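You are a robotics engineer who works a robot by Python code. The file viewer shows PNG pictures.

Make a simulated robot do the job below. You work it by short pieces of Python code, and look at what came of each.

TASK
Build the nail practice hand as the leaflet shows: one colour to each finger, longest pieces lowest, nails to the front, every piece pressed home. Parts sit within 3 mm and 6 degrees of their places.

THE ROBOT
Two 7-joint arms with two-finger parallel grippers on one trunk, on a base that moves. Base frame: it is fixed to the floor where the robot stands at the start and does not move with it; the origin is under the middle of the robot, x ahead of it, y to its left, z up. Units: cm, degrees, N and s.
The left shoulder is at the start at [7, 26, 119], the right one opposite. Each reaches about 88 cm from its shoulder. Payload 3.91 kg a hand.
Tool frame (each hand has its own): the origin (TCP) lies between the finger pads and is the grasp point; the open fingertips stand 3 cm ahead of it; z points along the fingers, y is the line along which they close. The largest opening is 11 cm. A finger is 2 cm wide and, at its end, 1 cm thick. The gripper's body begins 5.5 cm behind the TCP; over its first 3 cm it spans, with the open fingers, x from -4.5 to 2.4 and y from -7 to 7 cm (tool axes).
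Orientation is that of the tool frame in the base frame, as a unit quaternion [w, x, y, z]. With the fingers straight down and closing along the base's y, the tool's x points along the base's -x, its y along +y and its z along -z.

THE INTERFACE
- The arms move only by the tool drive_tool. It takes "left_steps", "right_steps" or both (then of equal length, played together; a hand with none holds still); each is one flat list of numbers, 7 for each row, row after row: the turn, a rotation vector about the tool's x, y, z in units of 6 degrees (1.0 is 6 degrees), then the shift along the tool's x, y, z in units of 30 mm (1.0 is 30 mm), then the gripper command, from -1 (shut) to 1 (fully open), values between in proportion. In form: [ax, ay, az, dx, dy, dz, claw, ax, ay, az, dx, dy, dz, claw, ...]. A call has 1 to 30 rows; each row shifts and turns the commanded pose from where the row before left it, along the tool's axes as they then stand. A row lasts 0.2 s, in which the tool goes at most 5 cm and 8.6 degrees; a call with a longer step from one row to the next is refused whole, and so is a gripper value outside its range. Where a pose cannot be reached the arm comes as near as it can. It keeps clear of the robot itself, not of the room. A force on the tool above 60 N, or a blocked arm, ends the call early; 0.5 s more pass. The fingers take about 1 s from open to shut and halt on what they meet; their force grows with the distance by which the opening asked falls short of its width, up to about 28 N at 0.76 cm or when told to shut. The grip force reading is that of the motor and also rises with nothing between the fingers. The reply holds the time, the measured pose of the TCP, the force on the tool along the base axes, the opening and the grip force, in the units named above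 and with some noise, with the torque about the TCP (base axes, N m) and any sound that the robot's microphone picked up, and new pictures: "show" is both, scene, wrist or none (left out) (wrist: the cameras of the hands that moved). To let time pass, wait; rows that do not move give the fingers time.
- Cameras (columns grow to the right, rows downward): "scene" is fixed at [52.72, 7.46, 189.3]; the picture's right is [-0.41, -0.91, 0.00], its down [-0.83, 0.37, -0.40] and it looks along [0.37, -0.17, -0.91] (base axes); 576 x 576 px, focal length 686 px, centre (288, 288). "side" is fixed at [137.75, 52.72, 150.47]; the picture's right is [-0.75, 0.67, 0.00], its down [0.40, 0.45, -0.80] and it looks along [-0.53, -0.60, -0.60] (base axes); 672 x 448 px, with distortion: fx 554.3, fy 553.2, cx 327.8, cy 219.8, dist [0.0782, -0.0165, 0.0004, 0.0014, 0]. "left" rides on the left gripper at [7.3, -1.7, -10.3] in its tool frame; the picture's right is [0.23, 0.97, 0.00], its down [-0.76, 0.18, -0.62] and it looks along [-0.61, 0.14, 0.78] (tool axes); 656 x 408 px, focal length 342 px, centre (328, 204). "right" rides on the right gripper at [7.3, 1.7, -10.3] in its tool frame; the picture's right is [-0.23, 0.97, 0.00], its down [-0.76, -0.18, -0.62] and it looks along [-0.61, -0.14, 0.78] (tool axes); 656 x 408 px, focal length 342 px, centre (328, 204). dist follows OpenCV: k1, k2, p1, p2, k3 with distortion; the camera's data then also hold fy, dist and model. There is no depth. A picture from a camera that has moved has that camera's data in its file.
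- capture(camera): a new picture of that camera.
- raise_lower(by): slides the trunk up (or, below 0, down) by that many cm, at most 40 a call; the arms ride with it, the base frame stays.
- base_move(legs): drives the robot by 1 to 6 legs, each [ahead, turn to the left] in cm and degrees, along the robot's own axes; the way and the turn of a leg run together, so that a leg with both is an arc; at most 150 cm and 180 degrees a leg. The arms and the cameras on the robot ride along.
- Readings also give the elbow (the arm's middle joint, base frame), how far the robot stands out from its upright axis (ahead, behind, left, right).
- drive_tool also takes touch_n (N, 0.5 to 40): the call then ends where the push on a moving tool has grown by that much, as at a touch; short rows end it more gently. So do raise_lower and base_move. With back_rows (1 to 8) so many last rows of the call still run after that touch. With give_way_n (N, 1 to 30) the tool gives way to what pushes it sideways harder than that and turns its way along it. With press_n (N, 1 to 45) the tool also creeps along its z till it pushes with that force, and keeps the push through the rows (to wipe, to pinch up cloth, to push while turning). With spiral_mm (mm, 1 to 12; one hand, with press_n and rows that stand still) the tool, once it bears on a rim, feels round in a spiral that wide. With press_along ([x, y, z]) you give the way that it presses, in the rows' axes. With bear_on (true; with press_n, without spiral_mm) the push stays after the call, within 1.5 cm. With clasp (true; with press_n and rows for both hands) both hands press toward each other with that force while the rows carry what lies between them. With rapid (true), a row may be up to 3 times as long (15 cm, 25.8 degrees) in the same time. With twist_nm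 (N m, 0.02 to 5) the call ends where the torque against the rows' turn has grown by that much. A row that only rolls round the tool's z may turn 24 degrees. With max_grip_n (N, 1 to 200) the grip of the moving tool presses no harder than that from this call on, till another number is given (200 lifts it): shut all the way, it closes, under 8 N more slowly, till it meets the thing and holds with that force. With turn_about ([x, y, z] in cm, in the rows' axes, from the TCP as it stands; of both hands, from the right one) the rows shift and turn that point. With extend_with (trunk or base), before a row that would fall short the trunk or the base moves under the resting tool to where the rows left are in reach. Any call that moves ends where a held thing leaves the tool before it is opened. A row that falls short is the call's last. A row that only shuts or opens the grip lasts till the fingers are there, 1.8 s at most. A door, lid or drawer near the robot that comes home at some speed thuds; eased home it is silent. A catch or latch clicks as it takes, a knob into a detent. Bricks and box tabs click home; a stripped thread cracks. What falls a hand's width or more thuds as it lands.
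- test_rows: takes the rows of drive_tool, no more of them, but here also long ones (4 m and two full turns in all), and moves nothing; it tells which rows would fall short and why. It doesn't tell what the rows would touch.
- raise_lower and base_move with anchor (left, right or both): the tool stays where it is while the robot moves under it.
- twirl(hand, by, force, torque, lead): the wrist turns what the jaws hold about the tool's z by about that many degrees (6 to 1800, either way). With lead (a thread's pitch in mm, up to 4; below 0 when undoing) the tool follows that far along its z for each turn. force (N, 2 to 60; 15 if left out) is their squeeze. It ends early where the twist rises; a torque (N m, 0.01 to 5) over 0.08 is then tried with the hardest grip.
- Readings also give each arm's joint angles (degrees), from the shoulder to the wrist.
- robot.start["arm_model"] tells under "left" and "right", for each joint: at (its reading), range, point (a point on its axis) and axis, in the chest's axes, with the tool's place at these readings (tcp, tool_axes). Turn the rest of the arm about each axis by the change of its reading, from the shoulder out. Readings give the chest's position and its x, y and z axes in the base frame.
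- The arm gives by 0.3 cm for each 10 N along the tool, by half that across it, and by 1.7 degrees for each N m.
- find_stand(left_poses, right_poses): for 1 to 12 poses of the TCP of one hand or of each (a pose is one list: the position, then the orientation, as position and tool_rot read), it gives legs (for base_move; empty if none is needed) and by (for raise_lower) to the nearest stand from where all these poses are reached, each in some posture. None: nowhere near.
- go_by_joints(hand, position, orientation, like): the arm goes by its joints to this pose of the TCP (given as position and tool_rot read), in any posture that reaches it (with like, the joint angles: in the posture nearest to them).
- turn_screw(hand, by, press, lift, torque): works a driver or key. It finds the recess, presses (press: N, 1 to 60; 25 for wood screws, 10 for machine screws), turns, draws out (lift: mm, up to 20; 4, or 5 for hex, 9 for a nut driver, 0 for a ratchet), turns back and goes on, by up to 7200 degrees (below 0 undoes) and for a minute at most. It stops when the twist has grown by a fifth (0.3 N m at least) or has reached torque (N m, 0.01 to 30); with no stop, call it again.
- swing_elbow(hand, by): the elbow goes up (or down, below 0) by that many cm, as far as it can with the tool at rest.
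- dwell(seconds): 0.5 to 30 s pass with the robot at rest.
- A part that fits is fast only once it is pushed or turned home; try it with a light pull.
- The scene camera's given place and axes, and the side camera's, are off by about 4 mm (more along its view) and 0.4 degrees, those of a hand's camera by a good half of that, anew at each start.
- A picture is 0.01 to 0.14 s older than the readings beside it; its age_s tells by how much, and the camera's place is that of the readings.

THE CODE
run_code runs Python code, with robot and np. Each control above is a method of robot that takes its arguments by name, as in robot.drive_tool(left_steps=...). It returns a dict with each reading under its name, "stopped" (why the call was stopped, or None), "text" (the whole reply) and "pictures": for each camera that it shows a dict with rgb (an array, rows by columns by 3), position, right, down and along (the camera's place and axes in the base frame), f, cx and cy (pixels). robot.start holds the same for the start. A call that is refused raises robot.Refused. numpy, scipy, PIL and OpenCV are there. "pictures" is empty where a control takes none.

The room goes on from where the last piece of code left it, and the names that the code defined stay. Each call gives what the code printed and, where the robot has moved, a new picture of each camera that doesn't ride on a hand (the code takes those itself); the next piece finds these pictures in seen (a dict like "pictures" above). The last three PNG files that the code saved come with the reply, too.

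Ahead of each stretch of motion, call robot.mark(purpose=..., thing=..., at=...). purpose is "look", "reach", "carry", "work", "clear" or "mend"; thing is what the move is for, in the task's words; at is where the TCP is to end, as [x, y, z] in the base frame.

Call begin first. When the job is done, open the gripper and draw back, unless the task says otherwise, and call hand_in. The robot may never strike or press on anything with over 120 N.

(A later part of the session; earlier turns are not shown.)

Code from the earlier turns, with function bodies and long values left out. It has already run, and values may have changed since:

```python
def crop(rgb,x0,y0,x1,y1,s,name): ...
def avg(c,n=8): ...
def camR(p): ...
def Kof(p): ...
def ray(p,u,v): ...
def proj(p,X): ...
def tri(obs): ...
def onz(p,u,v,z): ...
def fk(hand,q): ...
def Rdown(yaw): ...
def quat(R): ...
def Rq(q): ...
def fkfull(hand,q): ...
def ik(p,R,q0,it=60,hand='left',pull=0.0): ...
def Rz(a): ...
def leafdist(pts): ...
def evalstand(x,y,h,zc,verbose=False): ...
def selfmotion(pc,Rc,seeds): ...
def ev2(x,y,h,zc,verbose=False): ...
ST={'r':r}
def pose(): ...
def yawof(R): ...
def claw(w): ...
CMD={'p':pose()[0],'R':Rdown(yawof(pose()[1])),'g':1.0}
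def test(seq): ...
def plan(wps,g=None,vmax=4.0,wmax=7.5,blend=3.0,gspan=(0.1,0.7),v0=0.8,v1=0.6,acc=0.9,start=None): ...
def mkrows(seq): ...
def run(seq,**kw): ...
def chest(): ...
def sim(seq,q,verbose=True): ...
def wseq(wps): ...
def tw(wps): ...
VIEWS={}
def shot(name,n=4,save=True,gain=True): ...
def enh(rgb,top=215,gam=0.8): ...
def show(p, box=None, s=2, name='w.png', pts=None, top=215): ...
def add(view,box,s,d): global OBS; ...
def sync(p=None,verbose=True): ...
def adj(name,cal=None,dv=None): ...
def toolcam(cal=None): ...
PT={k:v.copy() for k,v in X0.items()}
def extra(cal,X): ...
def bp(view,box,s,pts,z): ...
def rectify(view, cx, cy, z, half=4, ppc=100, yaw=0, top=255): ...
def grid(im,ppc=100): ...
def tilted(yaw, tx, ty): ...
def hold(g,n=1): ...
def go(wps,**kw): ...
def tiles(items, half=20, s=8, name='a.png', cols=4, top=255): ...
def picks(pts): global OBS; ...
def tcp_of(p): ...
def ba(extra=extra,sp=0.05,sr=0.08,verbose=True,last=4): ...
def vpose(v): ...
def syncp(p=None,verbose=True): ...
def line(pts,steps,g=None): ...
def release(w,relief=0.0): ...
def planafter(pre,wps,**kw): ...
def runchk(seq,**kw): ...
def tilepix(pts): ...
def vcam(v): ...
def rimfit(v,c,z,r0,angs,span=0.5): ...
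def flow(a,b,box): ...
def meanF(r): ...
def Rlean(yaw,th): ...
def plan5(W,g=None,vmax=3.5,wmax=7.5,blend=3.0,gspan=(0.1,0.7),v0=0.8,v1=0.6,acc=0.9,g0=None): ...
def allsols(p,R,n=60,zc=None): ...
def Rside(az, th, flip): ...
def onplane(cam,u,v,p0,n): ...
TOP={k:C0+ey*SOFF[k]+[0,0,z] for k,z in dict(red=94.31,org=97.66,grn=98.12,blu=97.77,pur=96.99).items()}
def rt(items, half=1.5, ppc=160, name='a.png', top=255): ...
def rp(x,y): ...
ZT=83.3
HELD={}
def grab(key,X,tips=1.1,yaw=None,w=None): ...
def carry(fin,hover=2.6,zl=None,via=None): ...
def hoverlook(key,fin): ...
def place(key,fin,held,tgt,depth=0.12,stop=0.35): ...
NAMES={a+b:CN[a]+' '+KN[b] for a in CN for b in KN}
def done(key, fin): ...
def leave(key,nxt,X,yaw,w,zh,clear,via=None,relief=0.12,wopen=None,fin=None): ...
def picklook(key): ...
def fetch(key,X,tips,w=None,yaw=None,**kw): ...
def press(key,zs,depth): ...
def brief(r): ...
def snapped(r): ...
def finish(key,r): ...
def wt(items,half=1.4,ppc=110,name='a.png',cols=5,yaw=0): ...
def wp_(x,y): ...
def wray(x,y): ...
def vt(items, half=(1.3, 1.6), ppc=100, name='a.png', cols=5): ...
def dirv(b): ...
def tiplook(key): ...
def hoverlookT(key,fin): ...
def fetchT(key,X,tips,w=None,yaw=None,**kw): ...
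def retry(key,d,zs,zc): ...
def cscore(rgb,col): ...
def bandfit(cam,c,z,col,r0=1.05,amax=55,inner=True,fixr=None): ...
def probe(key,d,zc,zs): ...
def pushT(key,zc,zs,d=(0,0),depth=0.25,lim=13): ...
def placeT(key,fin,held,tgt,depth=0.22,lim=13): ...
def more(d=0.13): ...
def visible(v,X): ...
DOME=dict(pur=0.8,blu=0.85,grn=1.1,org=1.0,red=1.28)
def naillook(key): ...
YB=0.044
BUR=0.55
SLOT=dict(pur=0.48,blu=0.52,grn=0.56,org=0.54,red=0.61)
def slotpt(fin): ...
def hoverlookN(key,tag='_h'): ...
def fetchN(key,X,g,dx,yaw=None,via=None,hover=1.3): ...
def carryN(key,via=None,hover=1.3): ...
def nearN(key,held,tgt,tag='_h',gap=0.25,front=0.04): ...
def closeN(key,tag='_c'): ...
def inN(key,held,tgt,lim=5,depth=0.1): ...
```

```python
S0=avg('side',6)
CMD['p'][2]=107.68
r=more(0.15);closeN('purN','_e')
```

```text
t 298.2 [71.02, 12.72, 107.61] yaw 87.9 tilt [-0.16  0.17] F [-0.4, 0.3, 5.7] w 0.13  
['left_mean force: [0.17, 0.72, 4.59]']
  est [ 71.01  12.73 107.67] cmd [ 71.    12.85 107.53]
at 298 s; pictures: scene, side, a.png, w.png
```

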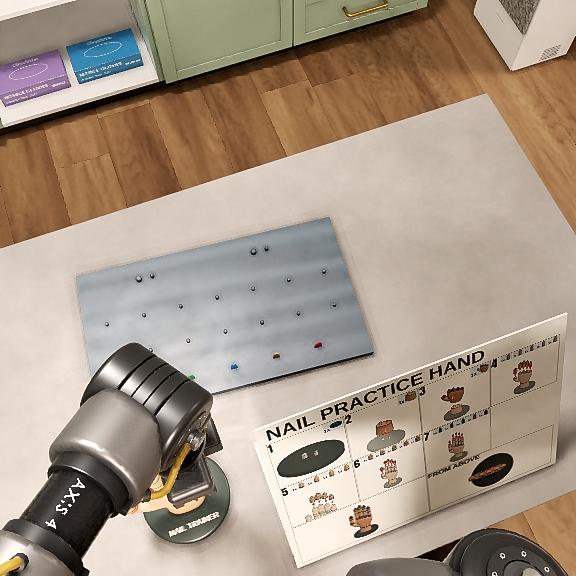

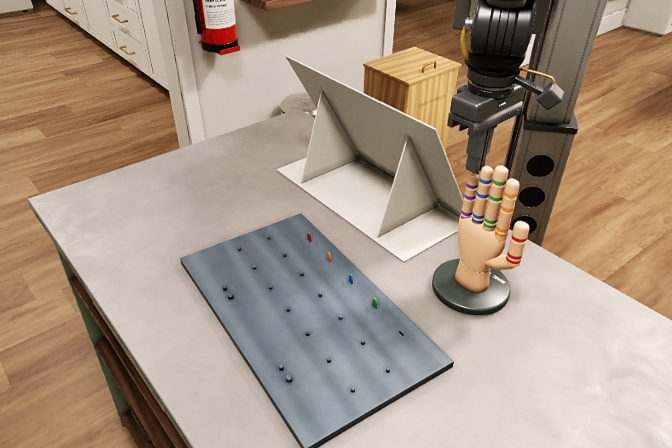

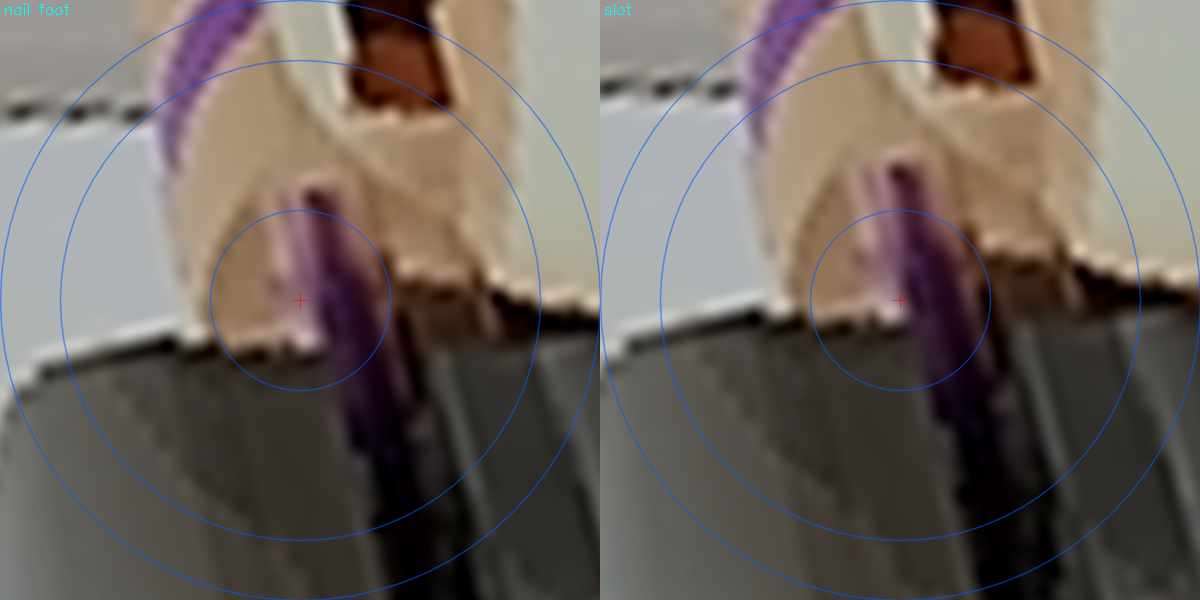

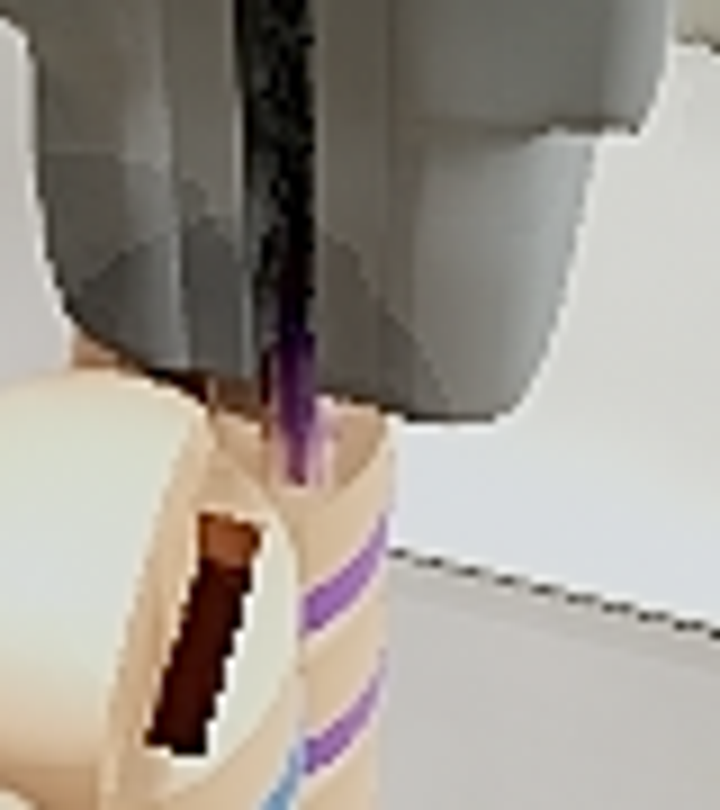

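```python
EXTRA=0.38
def hoverXY(key,dx): return PT[key][:2]-Rdown(440.8)[:2,0]*dx
r=leave('purN','bluN',hoverXY('bluN',0.35),440.8,1.8,90.0,106.3,relief=0.15,via=(84,12.5,108.5,445))
if r: naillook('bluN')
```

```text
t 299.0 [71.02, 12.72, 107.6] yaw 87.9 tilt [-0.08  0.08] F [0.1, -0.1, -0.3] w 1.35  
t 301.9 [87.05, 2.0, 89.95] yaw 80.9 tilt [-0.41 -0.05] F [-0.8, -1.2, -0.9] w 1.73  
  q [46.4, 95.6, -86.3, 100.3, -50.3, -2.4, 49.8] chest 131.09 elbow [76.01, 16.46, 131.29]
  est [87.11  1.94 90.03] yaw 80.91 tilt [-0.4  -0.08]
at 302 s; pictures: scene, side, a.png, w.png
```

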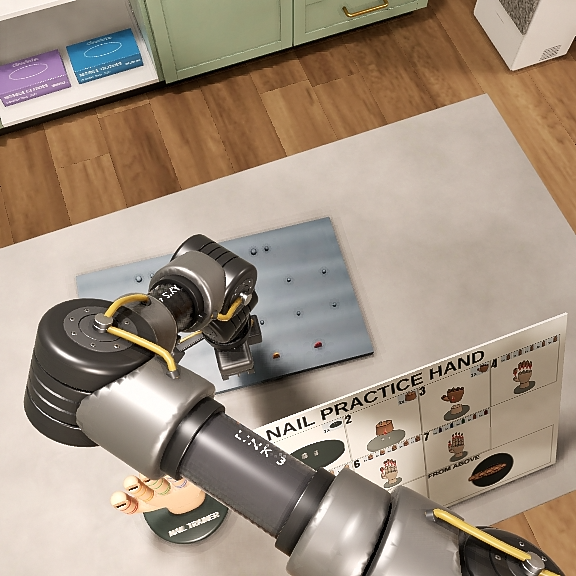

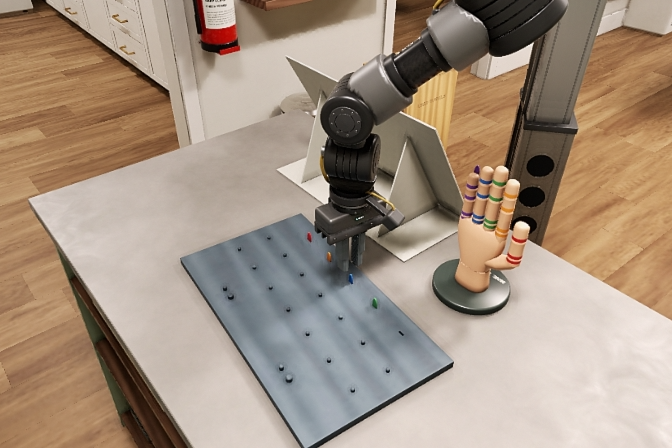

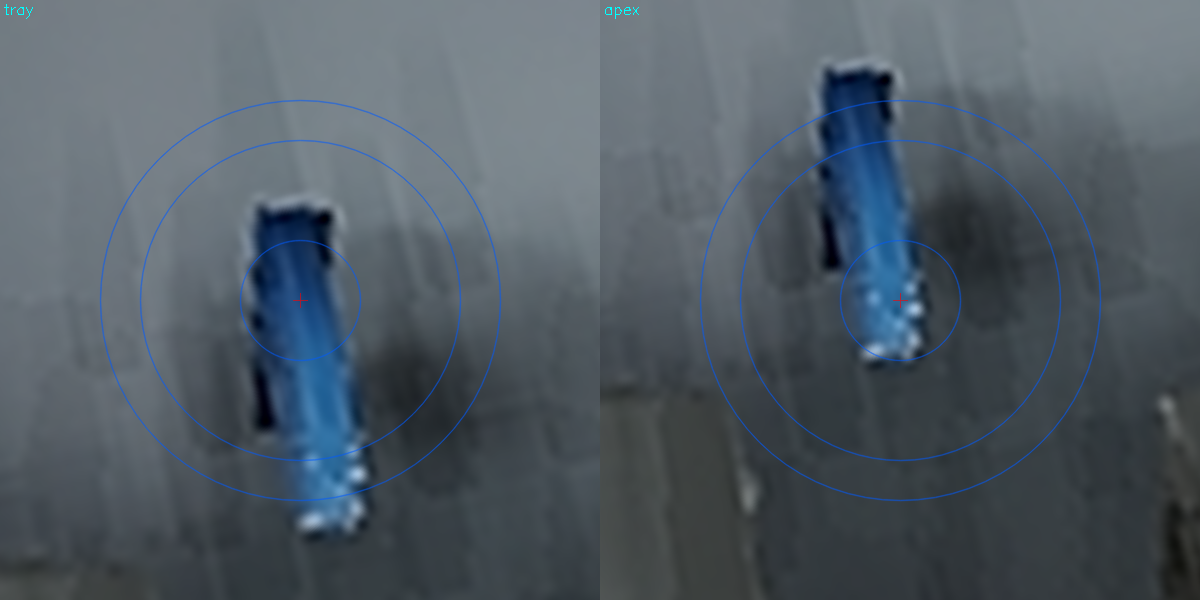

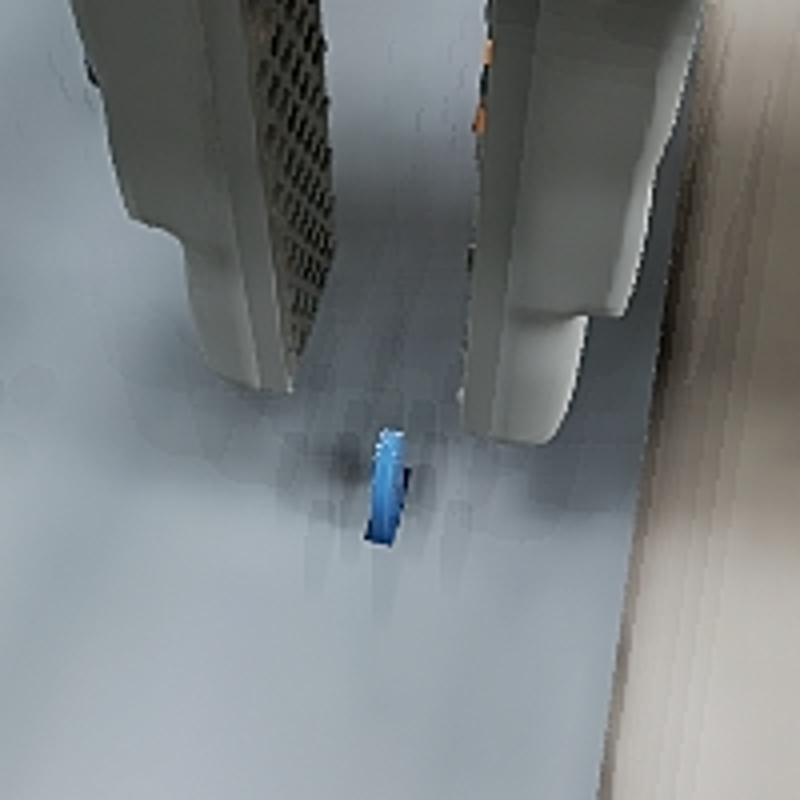

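```python
YB=-0.02
r=fetchN('bluN',rp(294,318),0.8,0.35,via=(84,14.5,112,446))
```

```text
t 303.3 [87.01, 2.08, 87.16] yaw 81.1 tilt [-0.34 -0.14] F [-0.5, 0.4, -0.4] w 0.16  
  q [44.1, 92.9, -88.6, 97.4, -45.7, -2.8, 49.2] chest 131.08 elbow [77.16, 15.14, 129.94]
  held {'key': 'bluN', 'foot': np.float64(3.939920136320964), 'top': np.float64(2.189920136320964), 'w': 0.16}
28.2
t 306.8 [70.96, 15.03, 111.82] yaw 87.6 tilt [-0.09 -0.24] F [-0.7, -0.1, -0.2] w 0.13  
  q [58.4, 142.2, -76.9, 134.6, -67.2, 12.3, 50.2] chest 131.3 elbow [52.73, 28.3, 146.38]
  est [ 71.04  14.99 111.85] yaw 87.58 tilt [-0.07 -0.29]
at 307 s; pictures: scene, side, a.png, w.png
```

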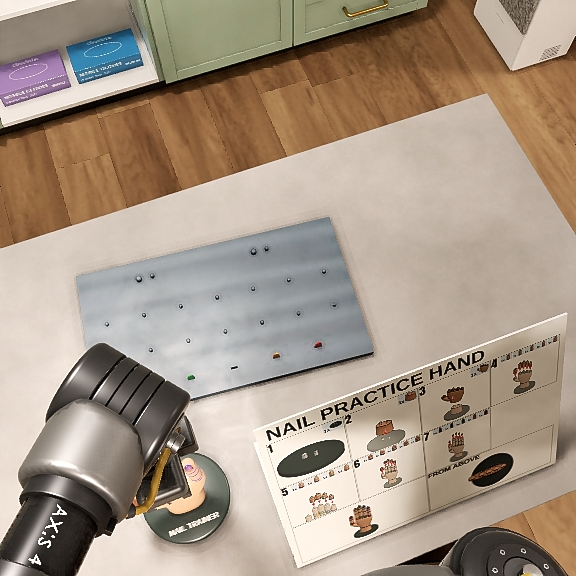

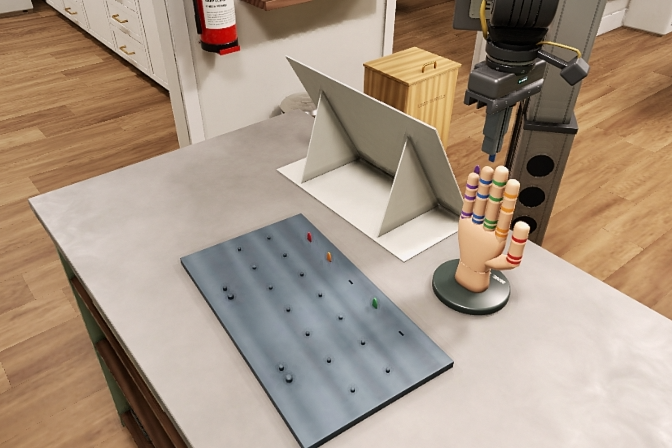

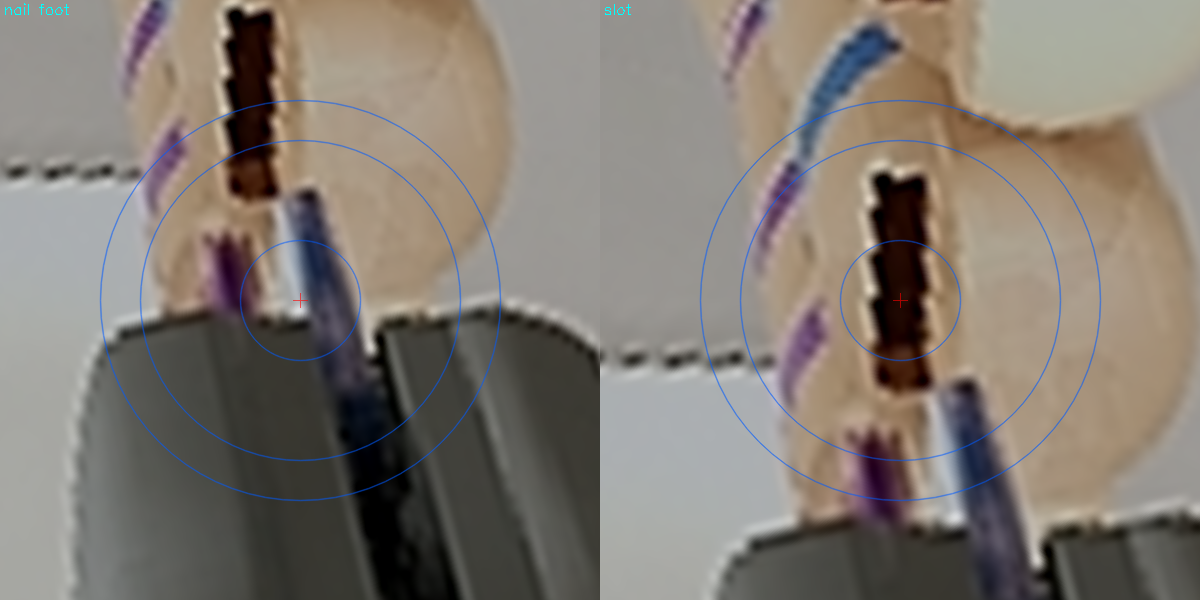

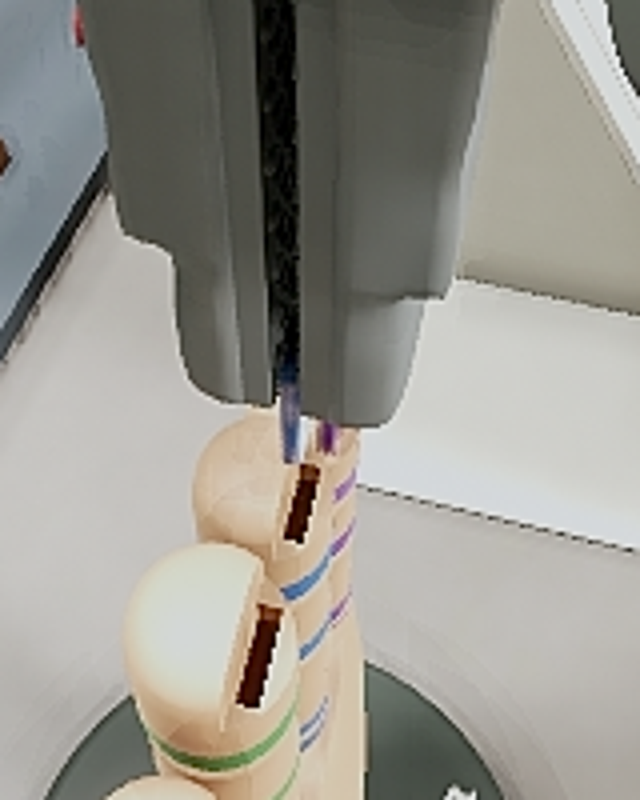

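```python
r=nearN('bluN',rp(295,289),rp(900.5,282))
```

```text
goal [71.01 15.01] seat 109.2 [ 0.4  -0.05  4.49]
t 308.6 [71.09, 14.95, 110.12] yaw 87.6 tilt [-0.09 -0.24] F [0.8, 0.4, 0.5] w 0.13  
  est [ 71.08  14.94 110.13] cmd [ 71.01  15.01 110.  ]
at 309 s; pictures: scene, side, a.png, w.png
```

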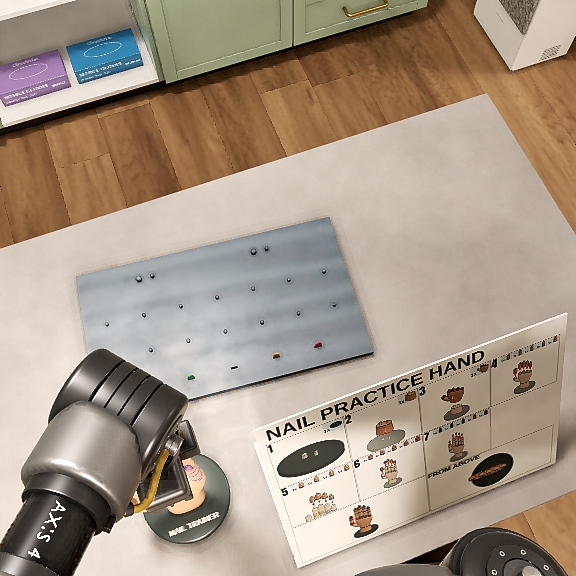

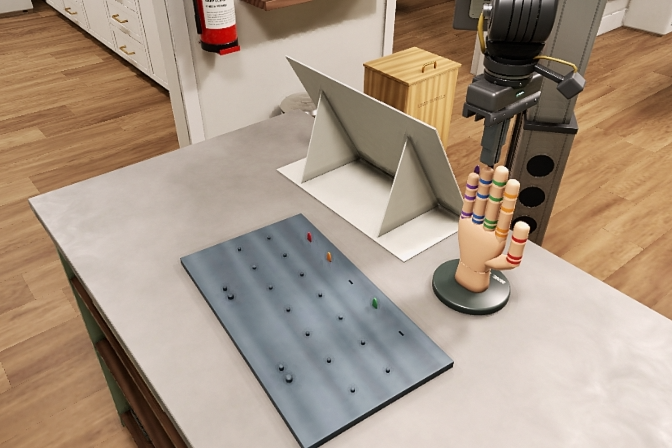

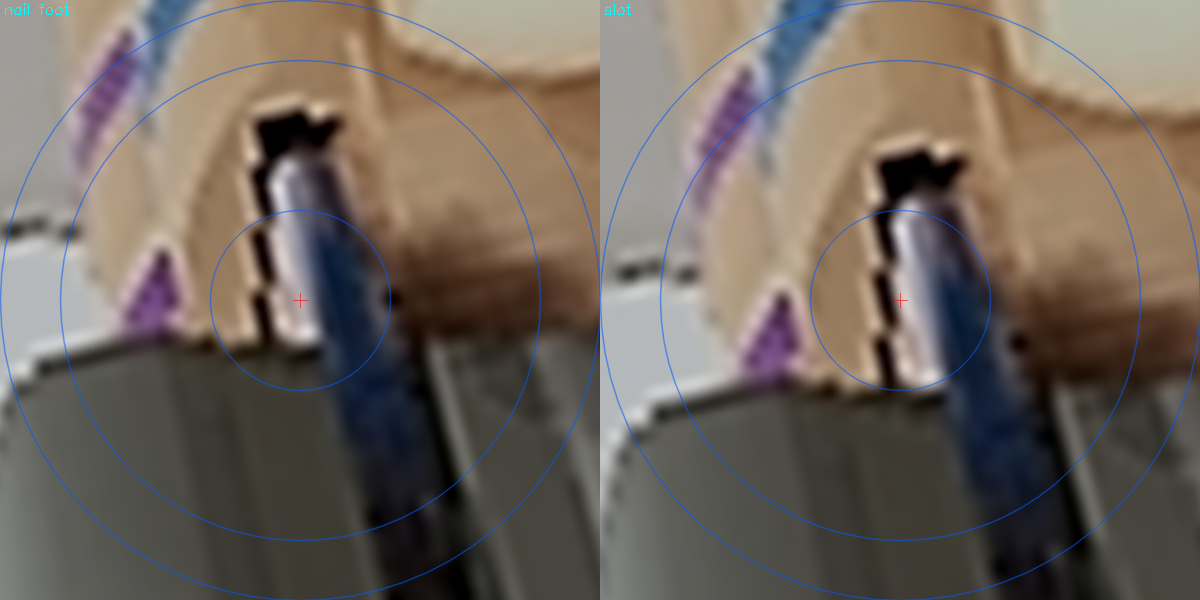

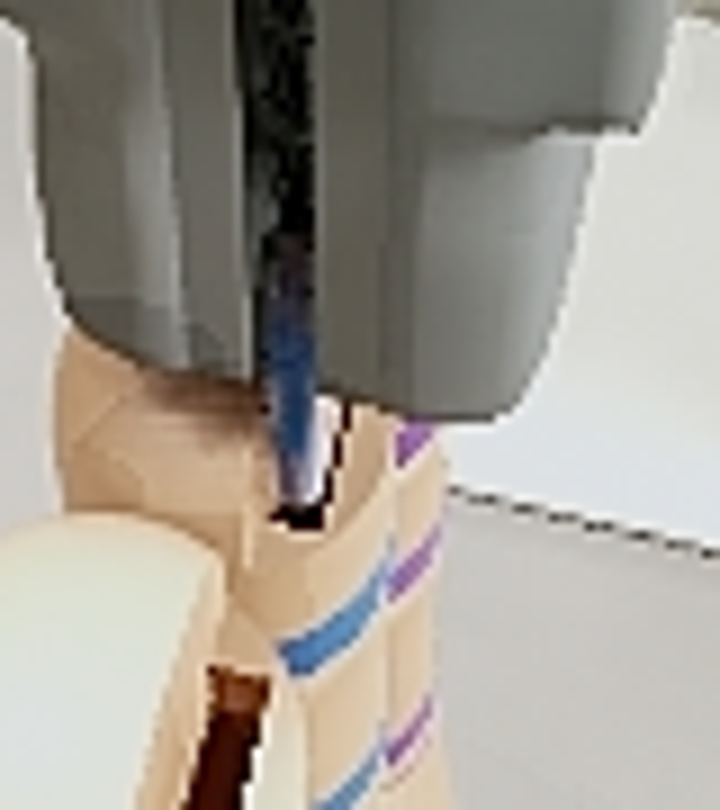

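```python
r=inN('bluN',rp(303,300),rp(919,316),lim=7,depth=-0.12)
```

```text
d [ 0.02 -0.09]
t 311.1 [70.99, 14.95, 109.62] yaw 87.6 tilt [-0.   -0.16] F [-0.1, 1.0, 1.3] w 0.13 STOP stopped in row 9 (left hand): the force on the tool changed  ['heard: snap']
['left_mean force: [-0.43, 1.1, 5.56]', 'heard: snap']
  est [ 71.03  14.92 109.6 ] cmd [ 71.03  14.92 109.32]
at 311 s; pictures: scene, side, a.png, w.png
```

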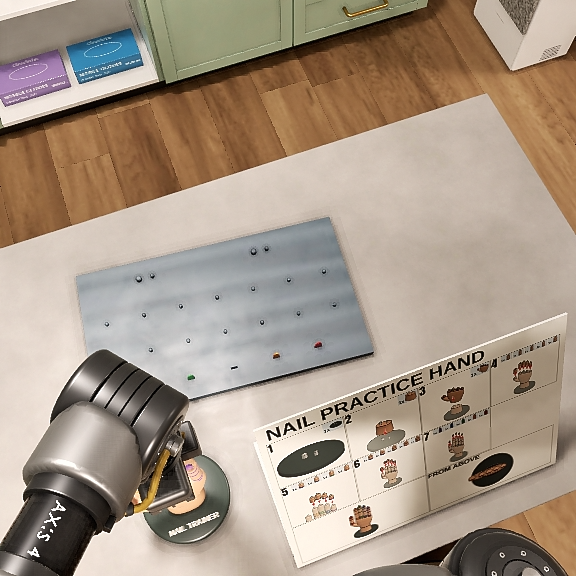

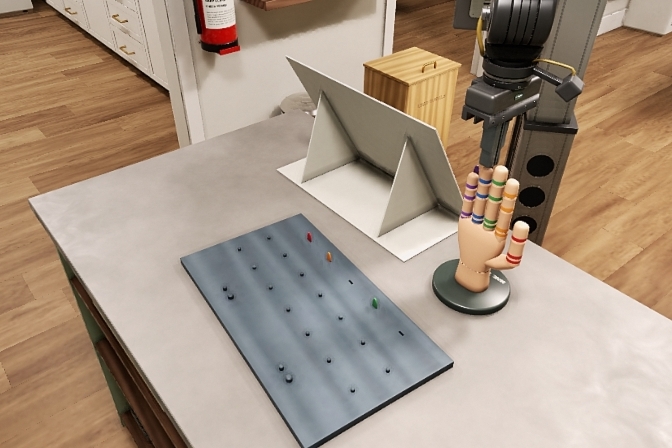

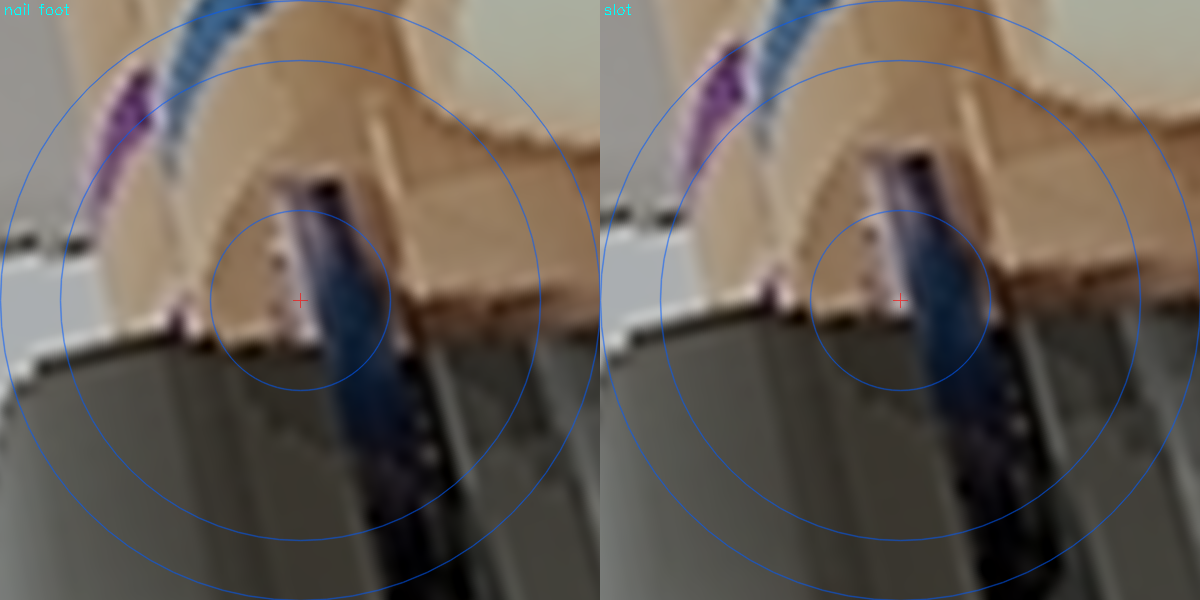

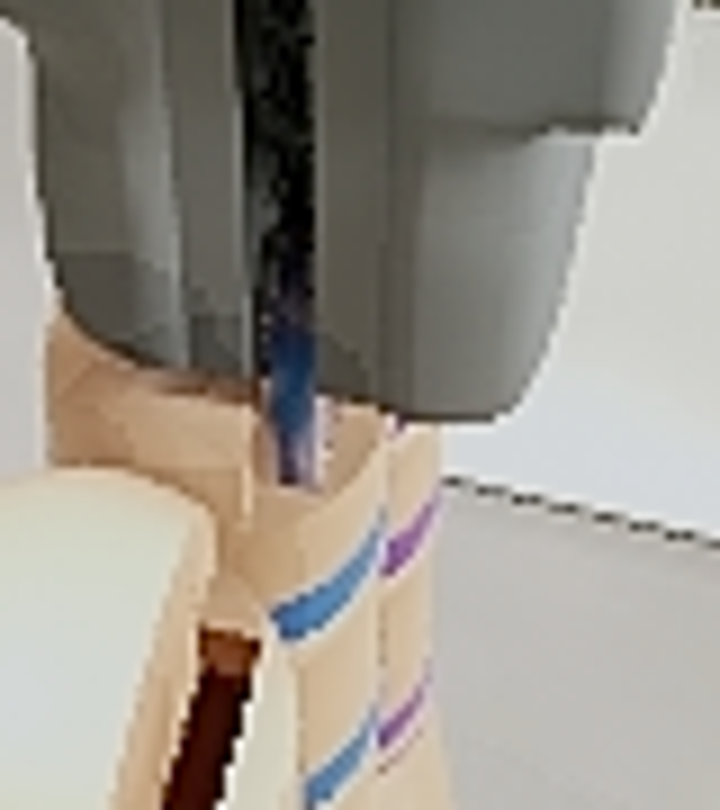

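```python
CMD['p'][2]=109.58
r=leave('bluN','redN',hoverXY('redN',0.25),440.8,1.8,90.0,108.0,relief=0.04,via=(86,13,110,445))
if r: naillook('redN')
```

```text
t 312.0 [71.0, 14.94, 109.6] yaw 87.6 tilt [-0.   -0.16] F [0.8, 0.0, -0.9] w 1.33  
t 315.6 [84.79, -11.69, 90.03] yaw 80.5 tilt [-0.17 -0.15] F [0.5, 0.2, -0.2] w 1.73  
  q [43.7, 80.3, -67.8, 104.3, -68.5, -12.4, 65.6] chest 131.31 elbow [79.65, 9.5, 125.62]
  est [ 84.82 -11.66  90.06] yaw 80.49 tilt [-0.08 -0.16]
at 316 s; pictures: scene, side, a.png, w.png
```

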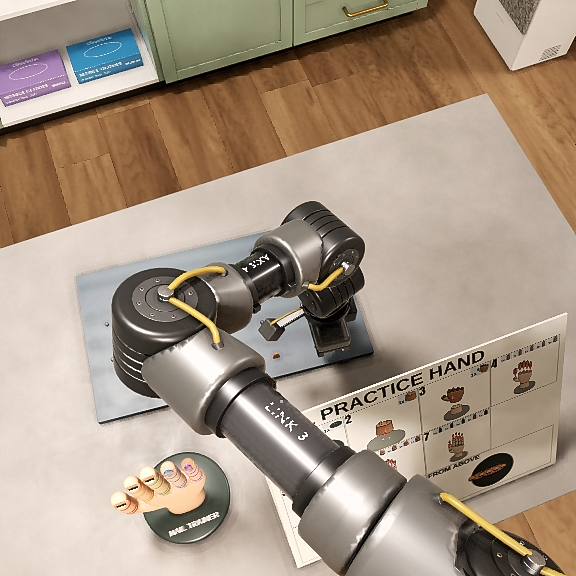

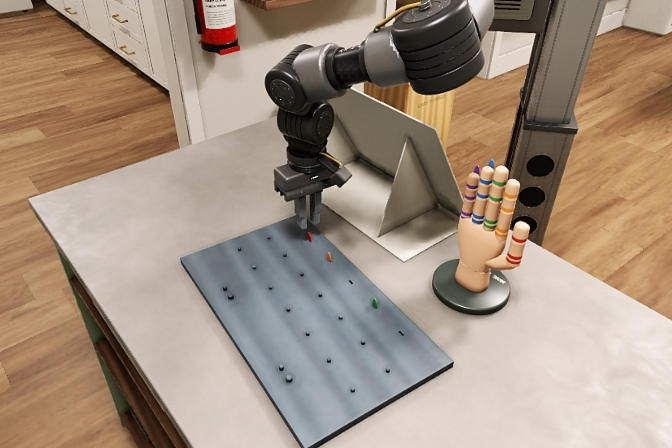

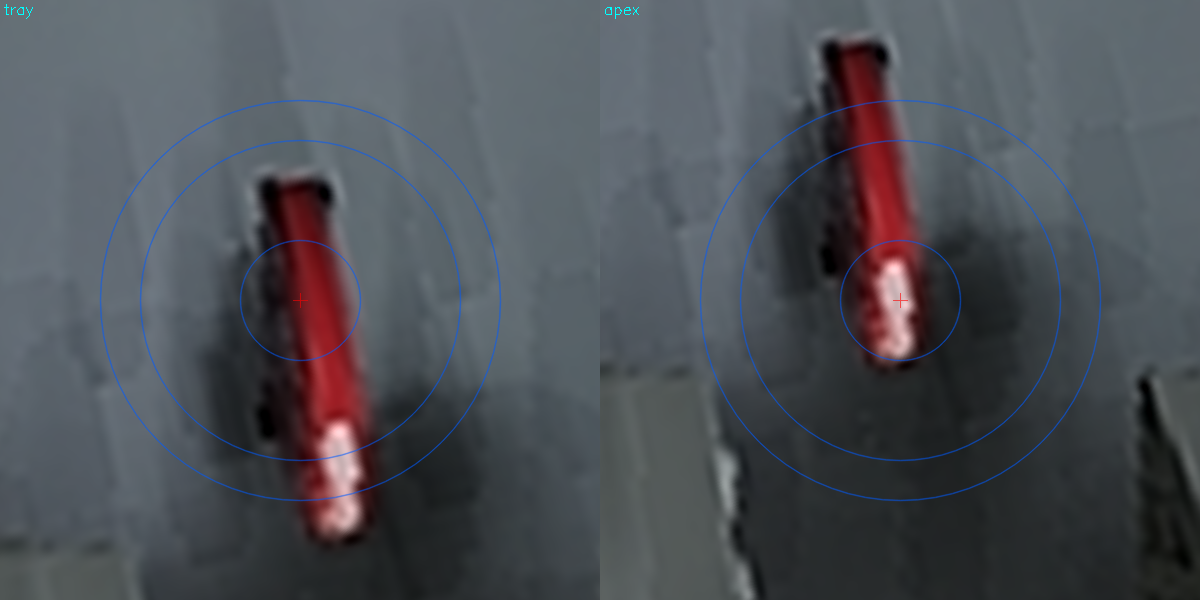

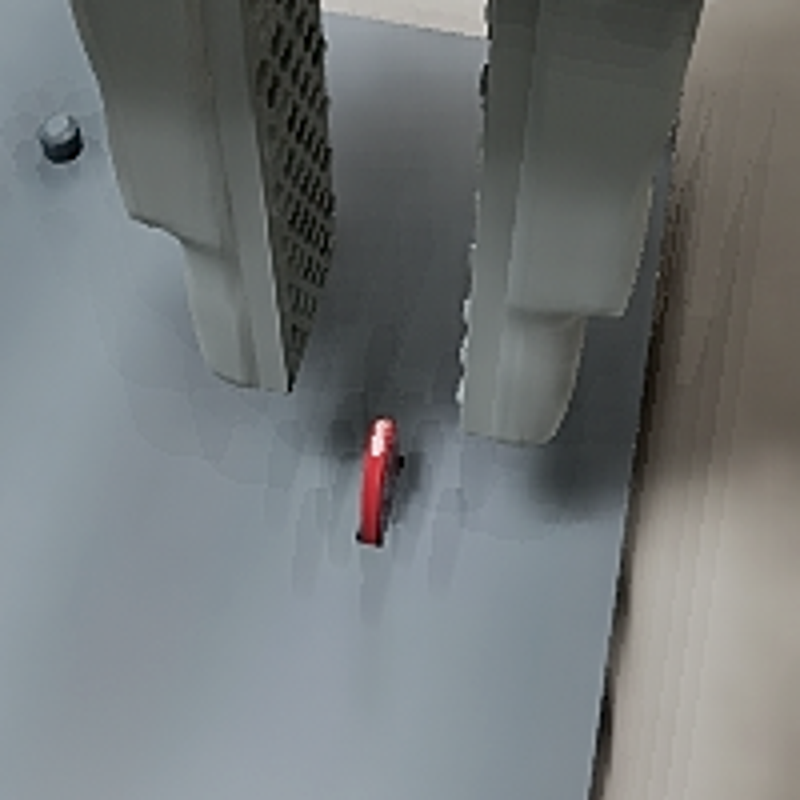

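```python
r=fetchN('redN',rp(296,310),0.6,0.25,via=(85,23.5,107.5,446))
```

```text
t 317.3 [84.92, -11.48, 87.35] yaw 80.5 tilt [-0.26 -0.22] F [-1.6, 0.1, 0.2] w 0.15  
  q [41.2, 78.4, -68.9, 100.6, -64.7, -13.1, 62.8] chest 131.31 elbow [79.6, 8.95, 124.15]
  held {'key': 'redN', 'foot': np.float64(4.128823103125981), 'top': np.float64(2.378823103125981), 'w': 0.15}
27.9
t 321.6 [71.51, 22.63, 105.68] yaw 87.6 tilt [-0.   -0.16] F [0.1, 1.2, 0.0] w 0.15  
  q [53.5, 141.3, -99.3, 121.2, -47.7, 8.2, 33.0] chest 131.37 elbow [53.57, 27.45, 147.27]
  est [ 71.53  22.67 105.82] yaw 87.47 tilt [-0.01 -0.08]
at 322 s; pictures: scene, side, a.png, w.png
```

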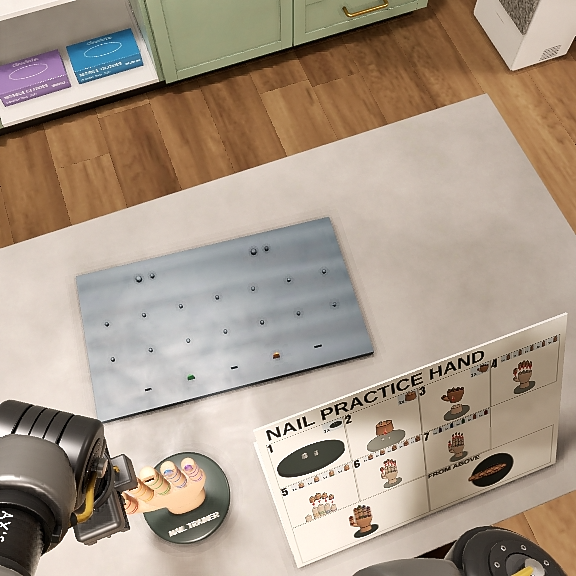

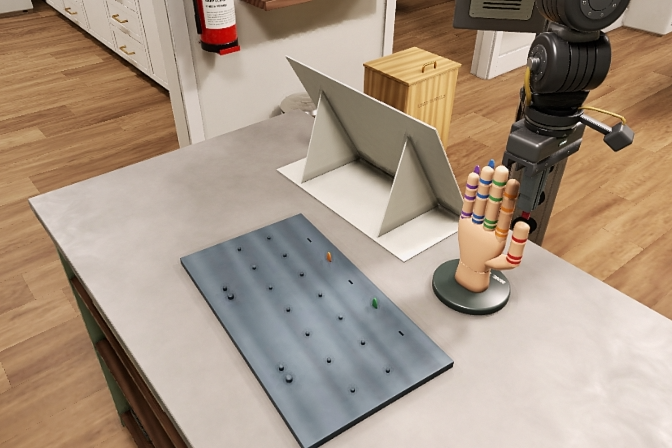

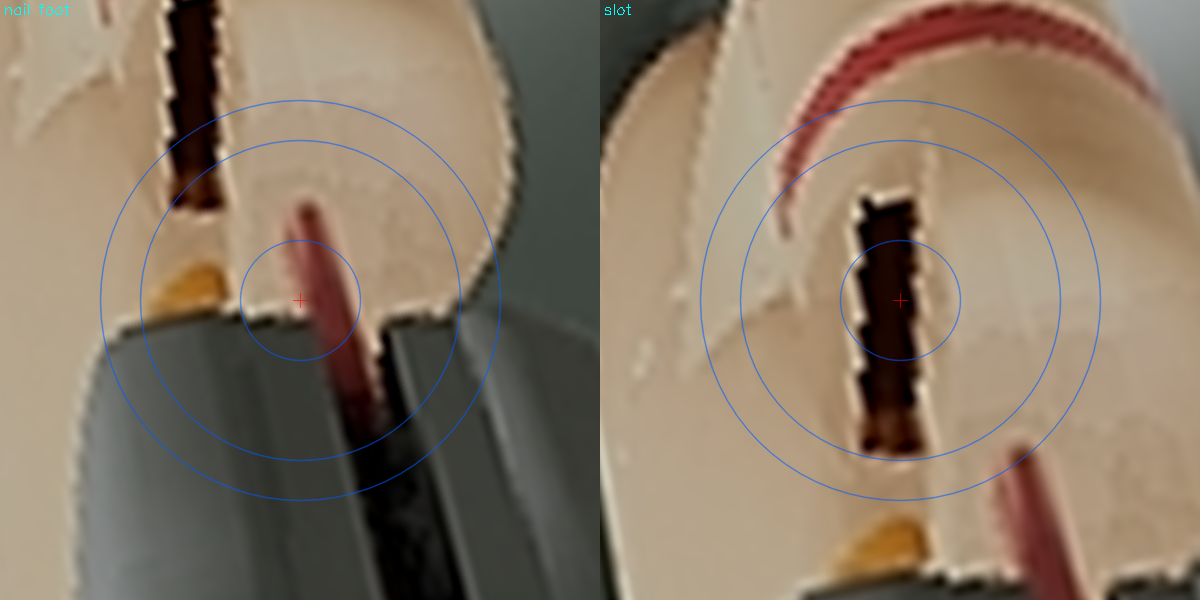

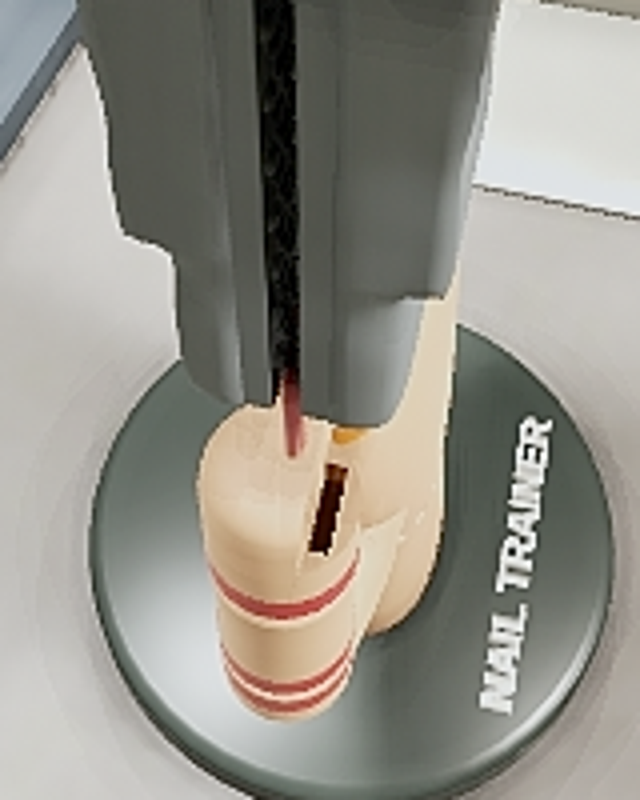

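```python
r=nearN('redN',rp(298,318),rp(889,328),front=0.07)
```

```text
goal [71.16 22.67] seat 102.71 [ 0.16 -0.03  4.68]
t 323.2 [71.07, 22.74, 103.51] yaw 87.6 tilt [-0.   -0.16] F [0.1, 0.1, -0.9] w 0.15  
  est [ 71.08  22.71 103.54] cmd [ 71.16  22.67 103.51]
at 323 s; pictures: scene, side, a.png, w.png
```

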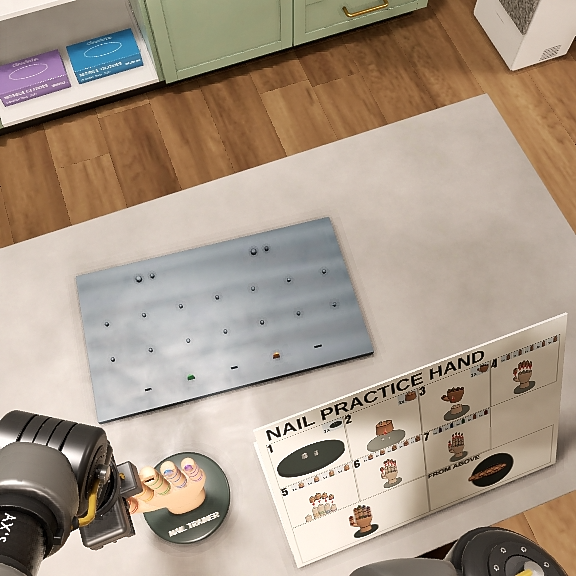

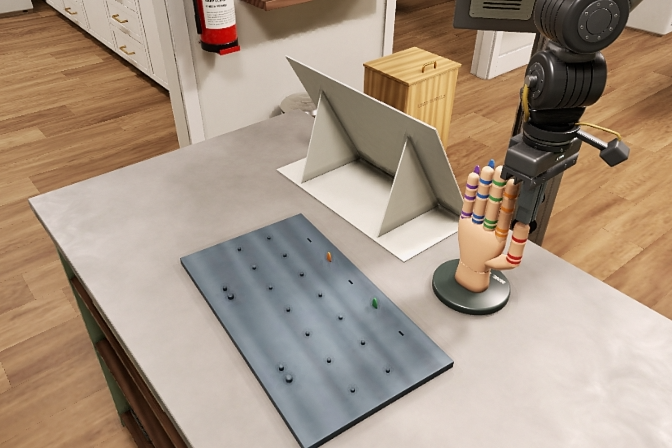

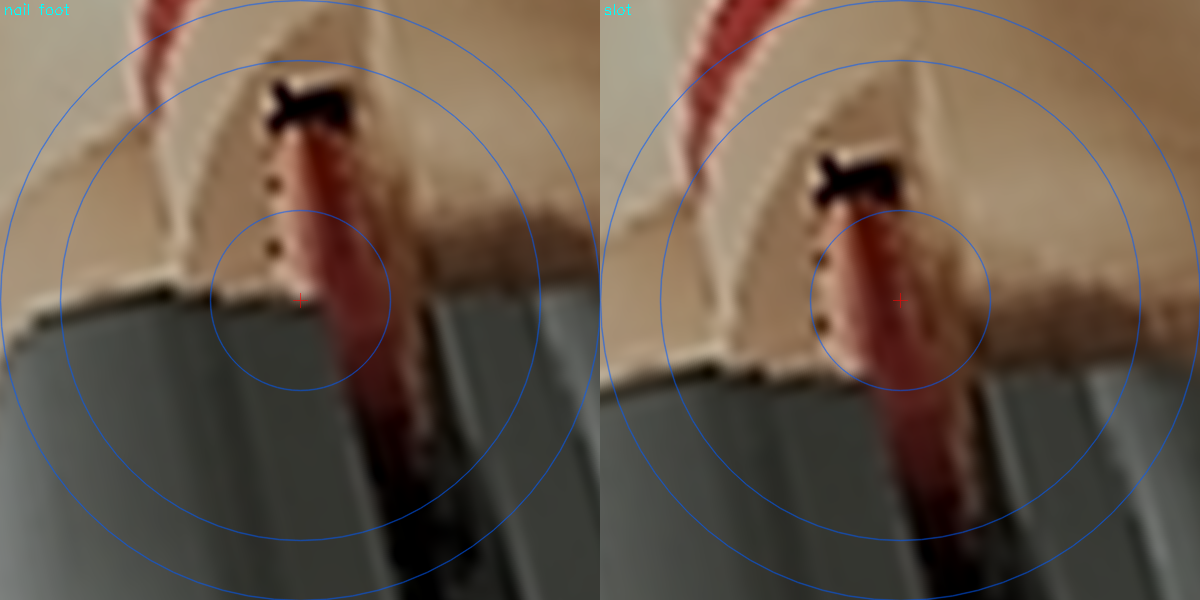

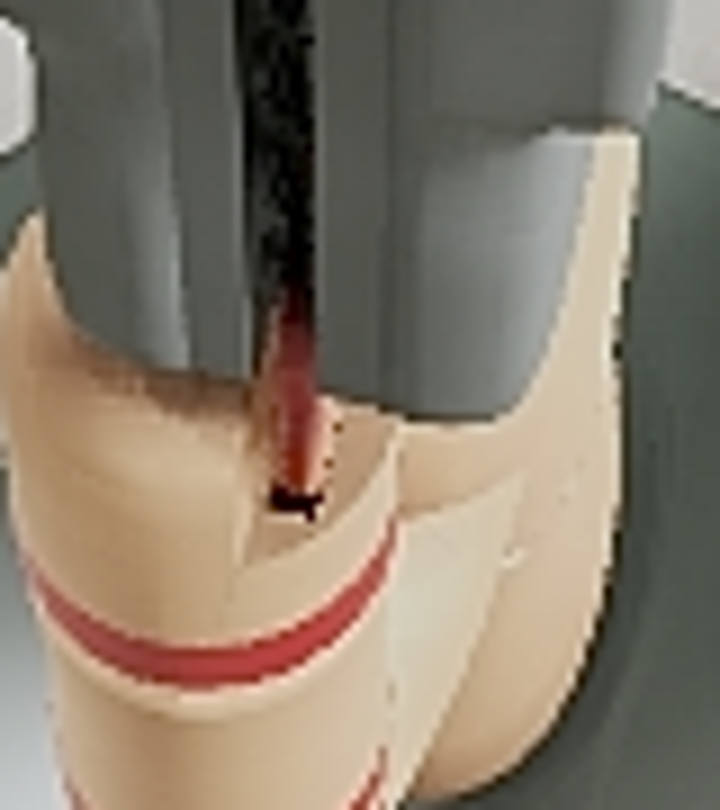

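```python
r=inN('redN',rp(307,296),rp(858,350),lim=7,depth=-0.14)
```

```text
d [ 0.04 -0.07]
t 325.3 [71.18, 22.79, 103.17] yaw 87.6 tilt [0.24 0.08] F [0.4, 0.0, -0.1] w 0.15 STOP stopped in row 8 (left hand): the force on the tool changed  
[]
  est [ 71.17  22.75 103.14] cmd [ 71.21  22.61 102.85]
at 325 s; pictures: scene, side, a.png, w.png
```

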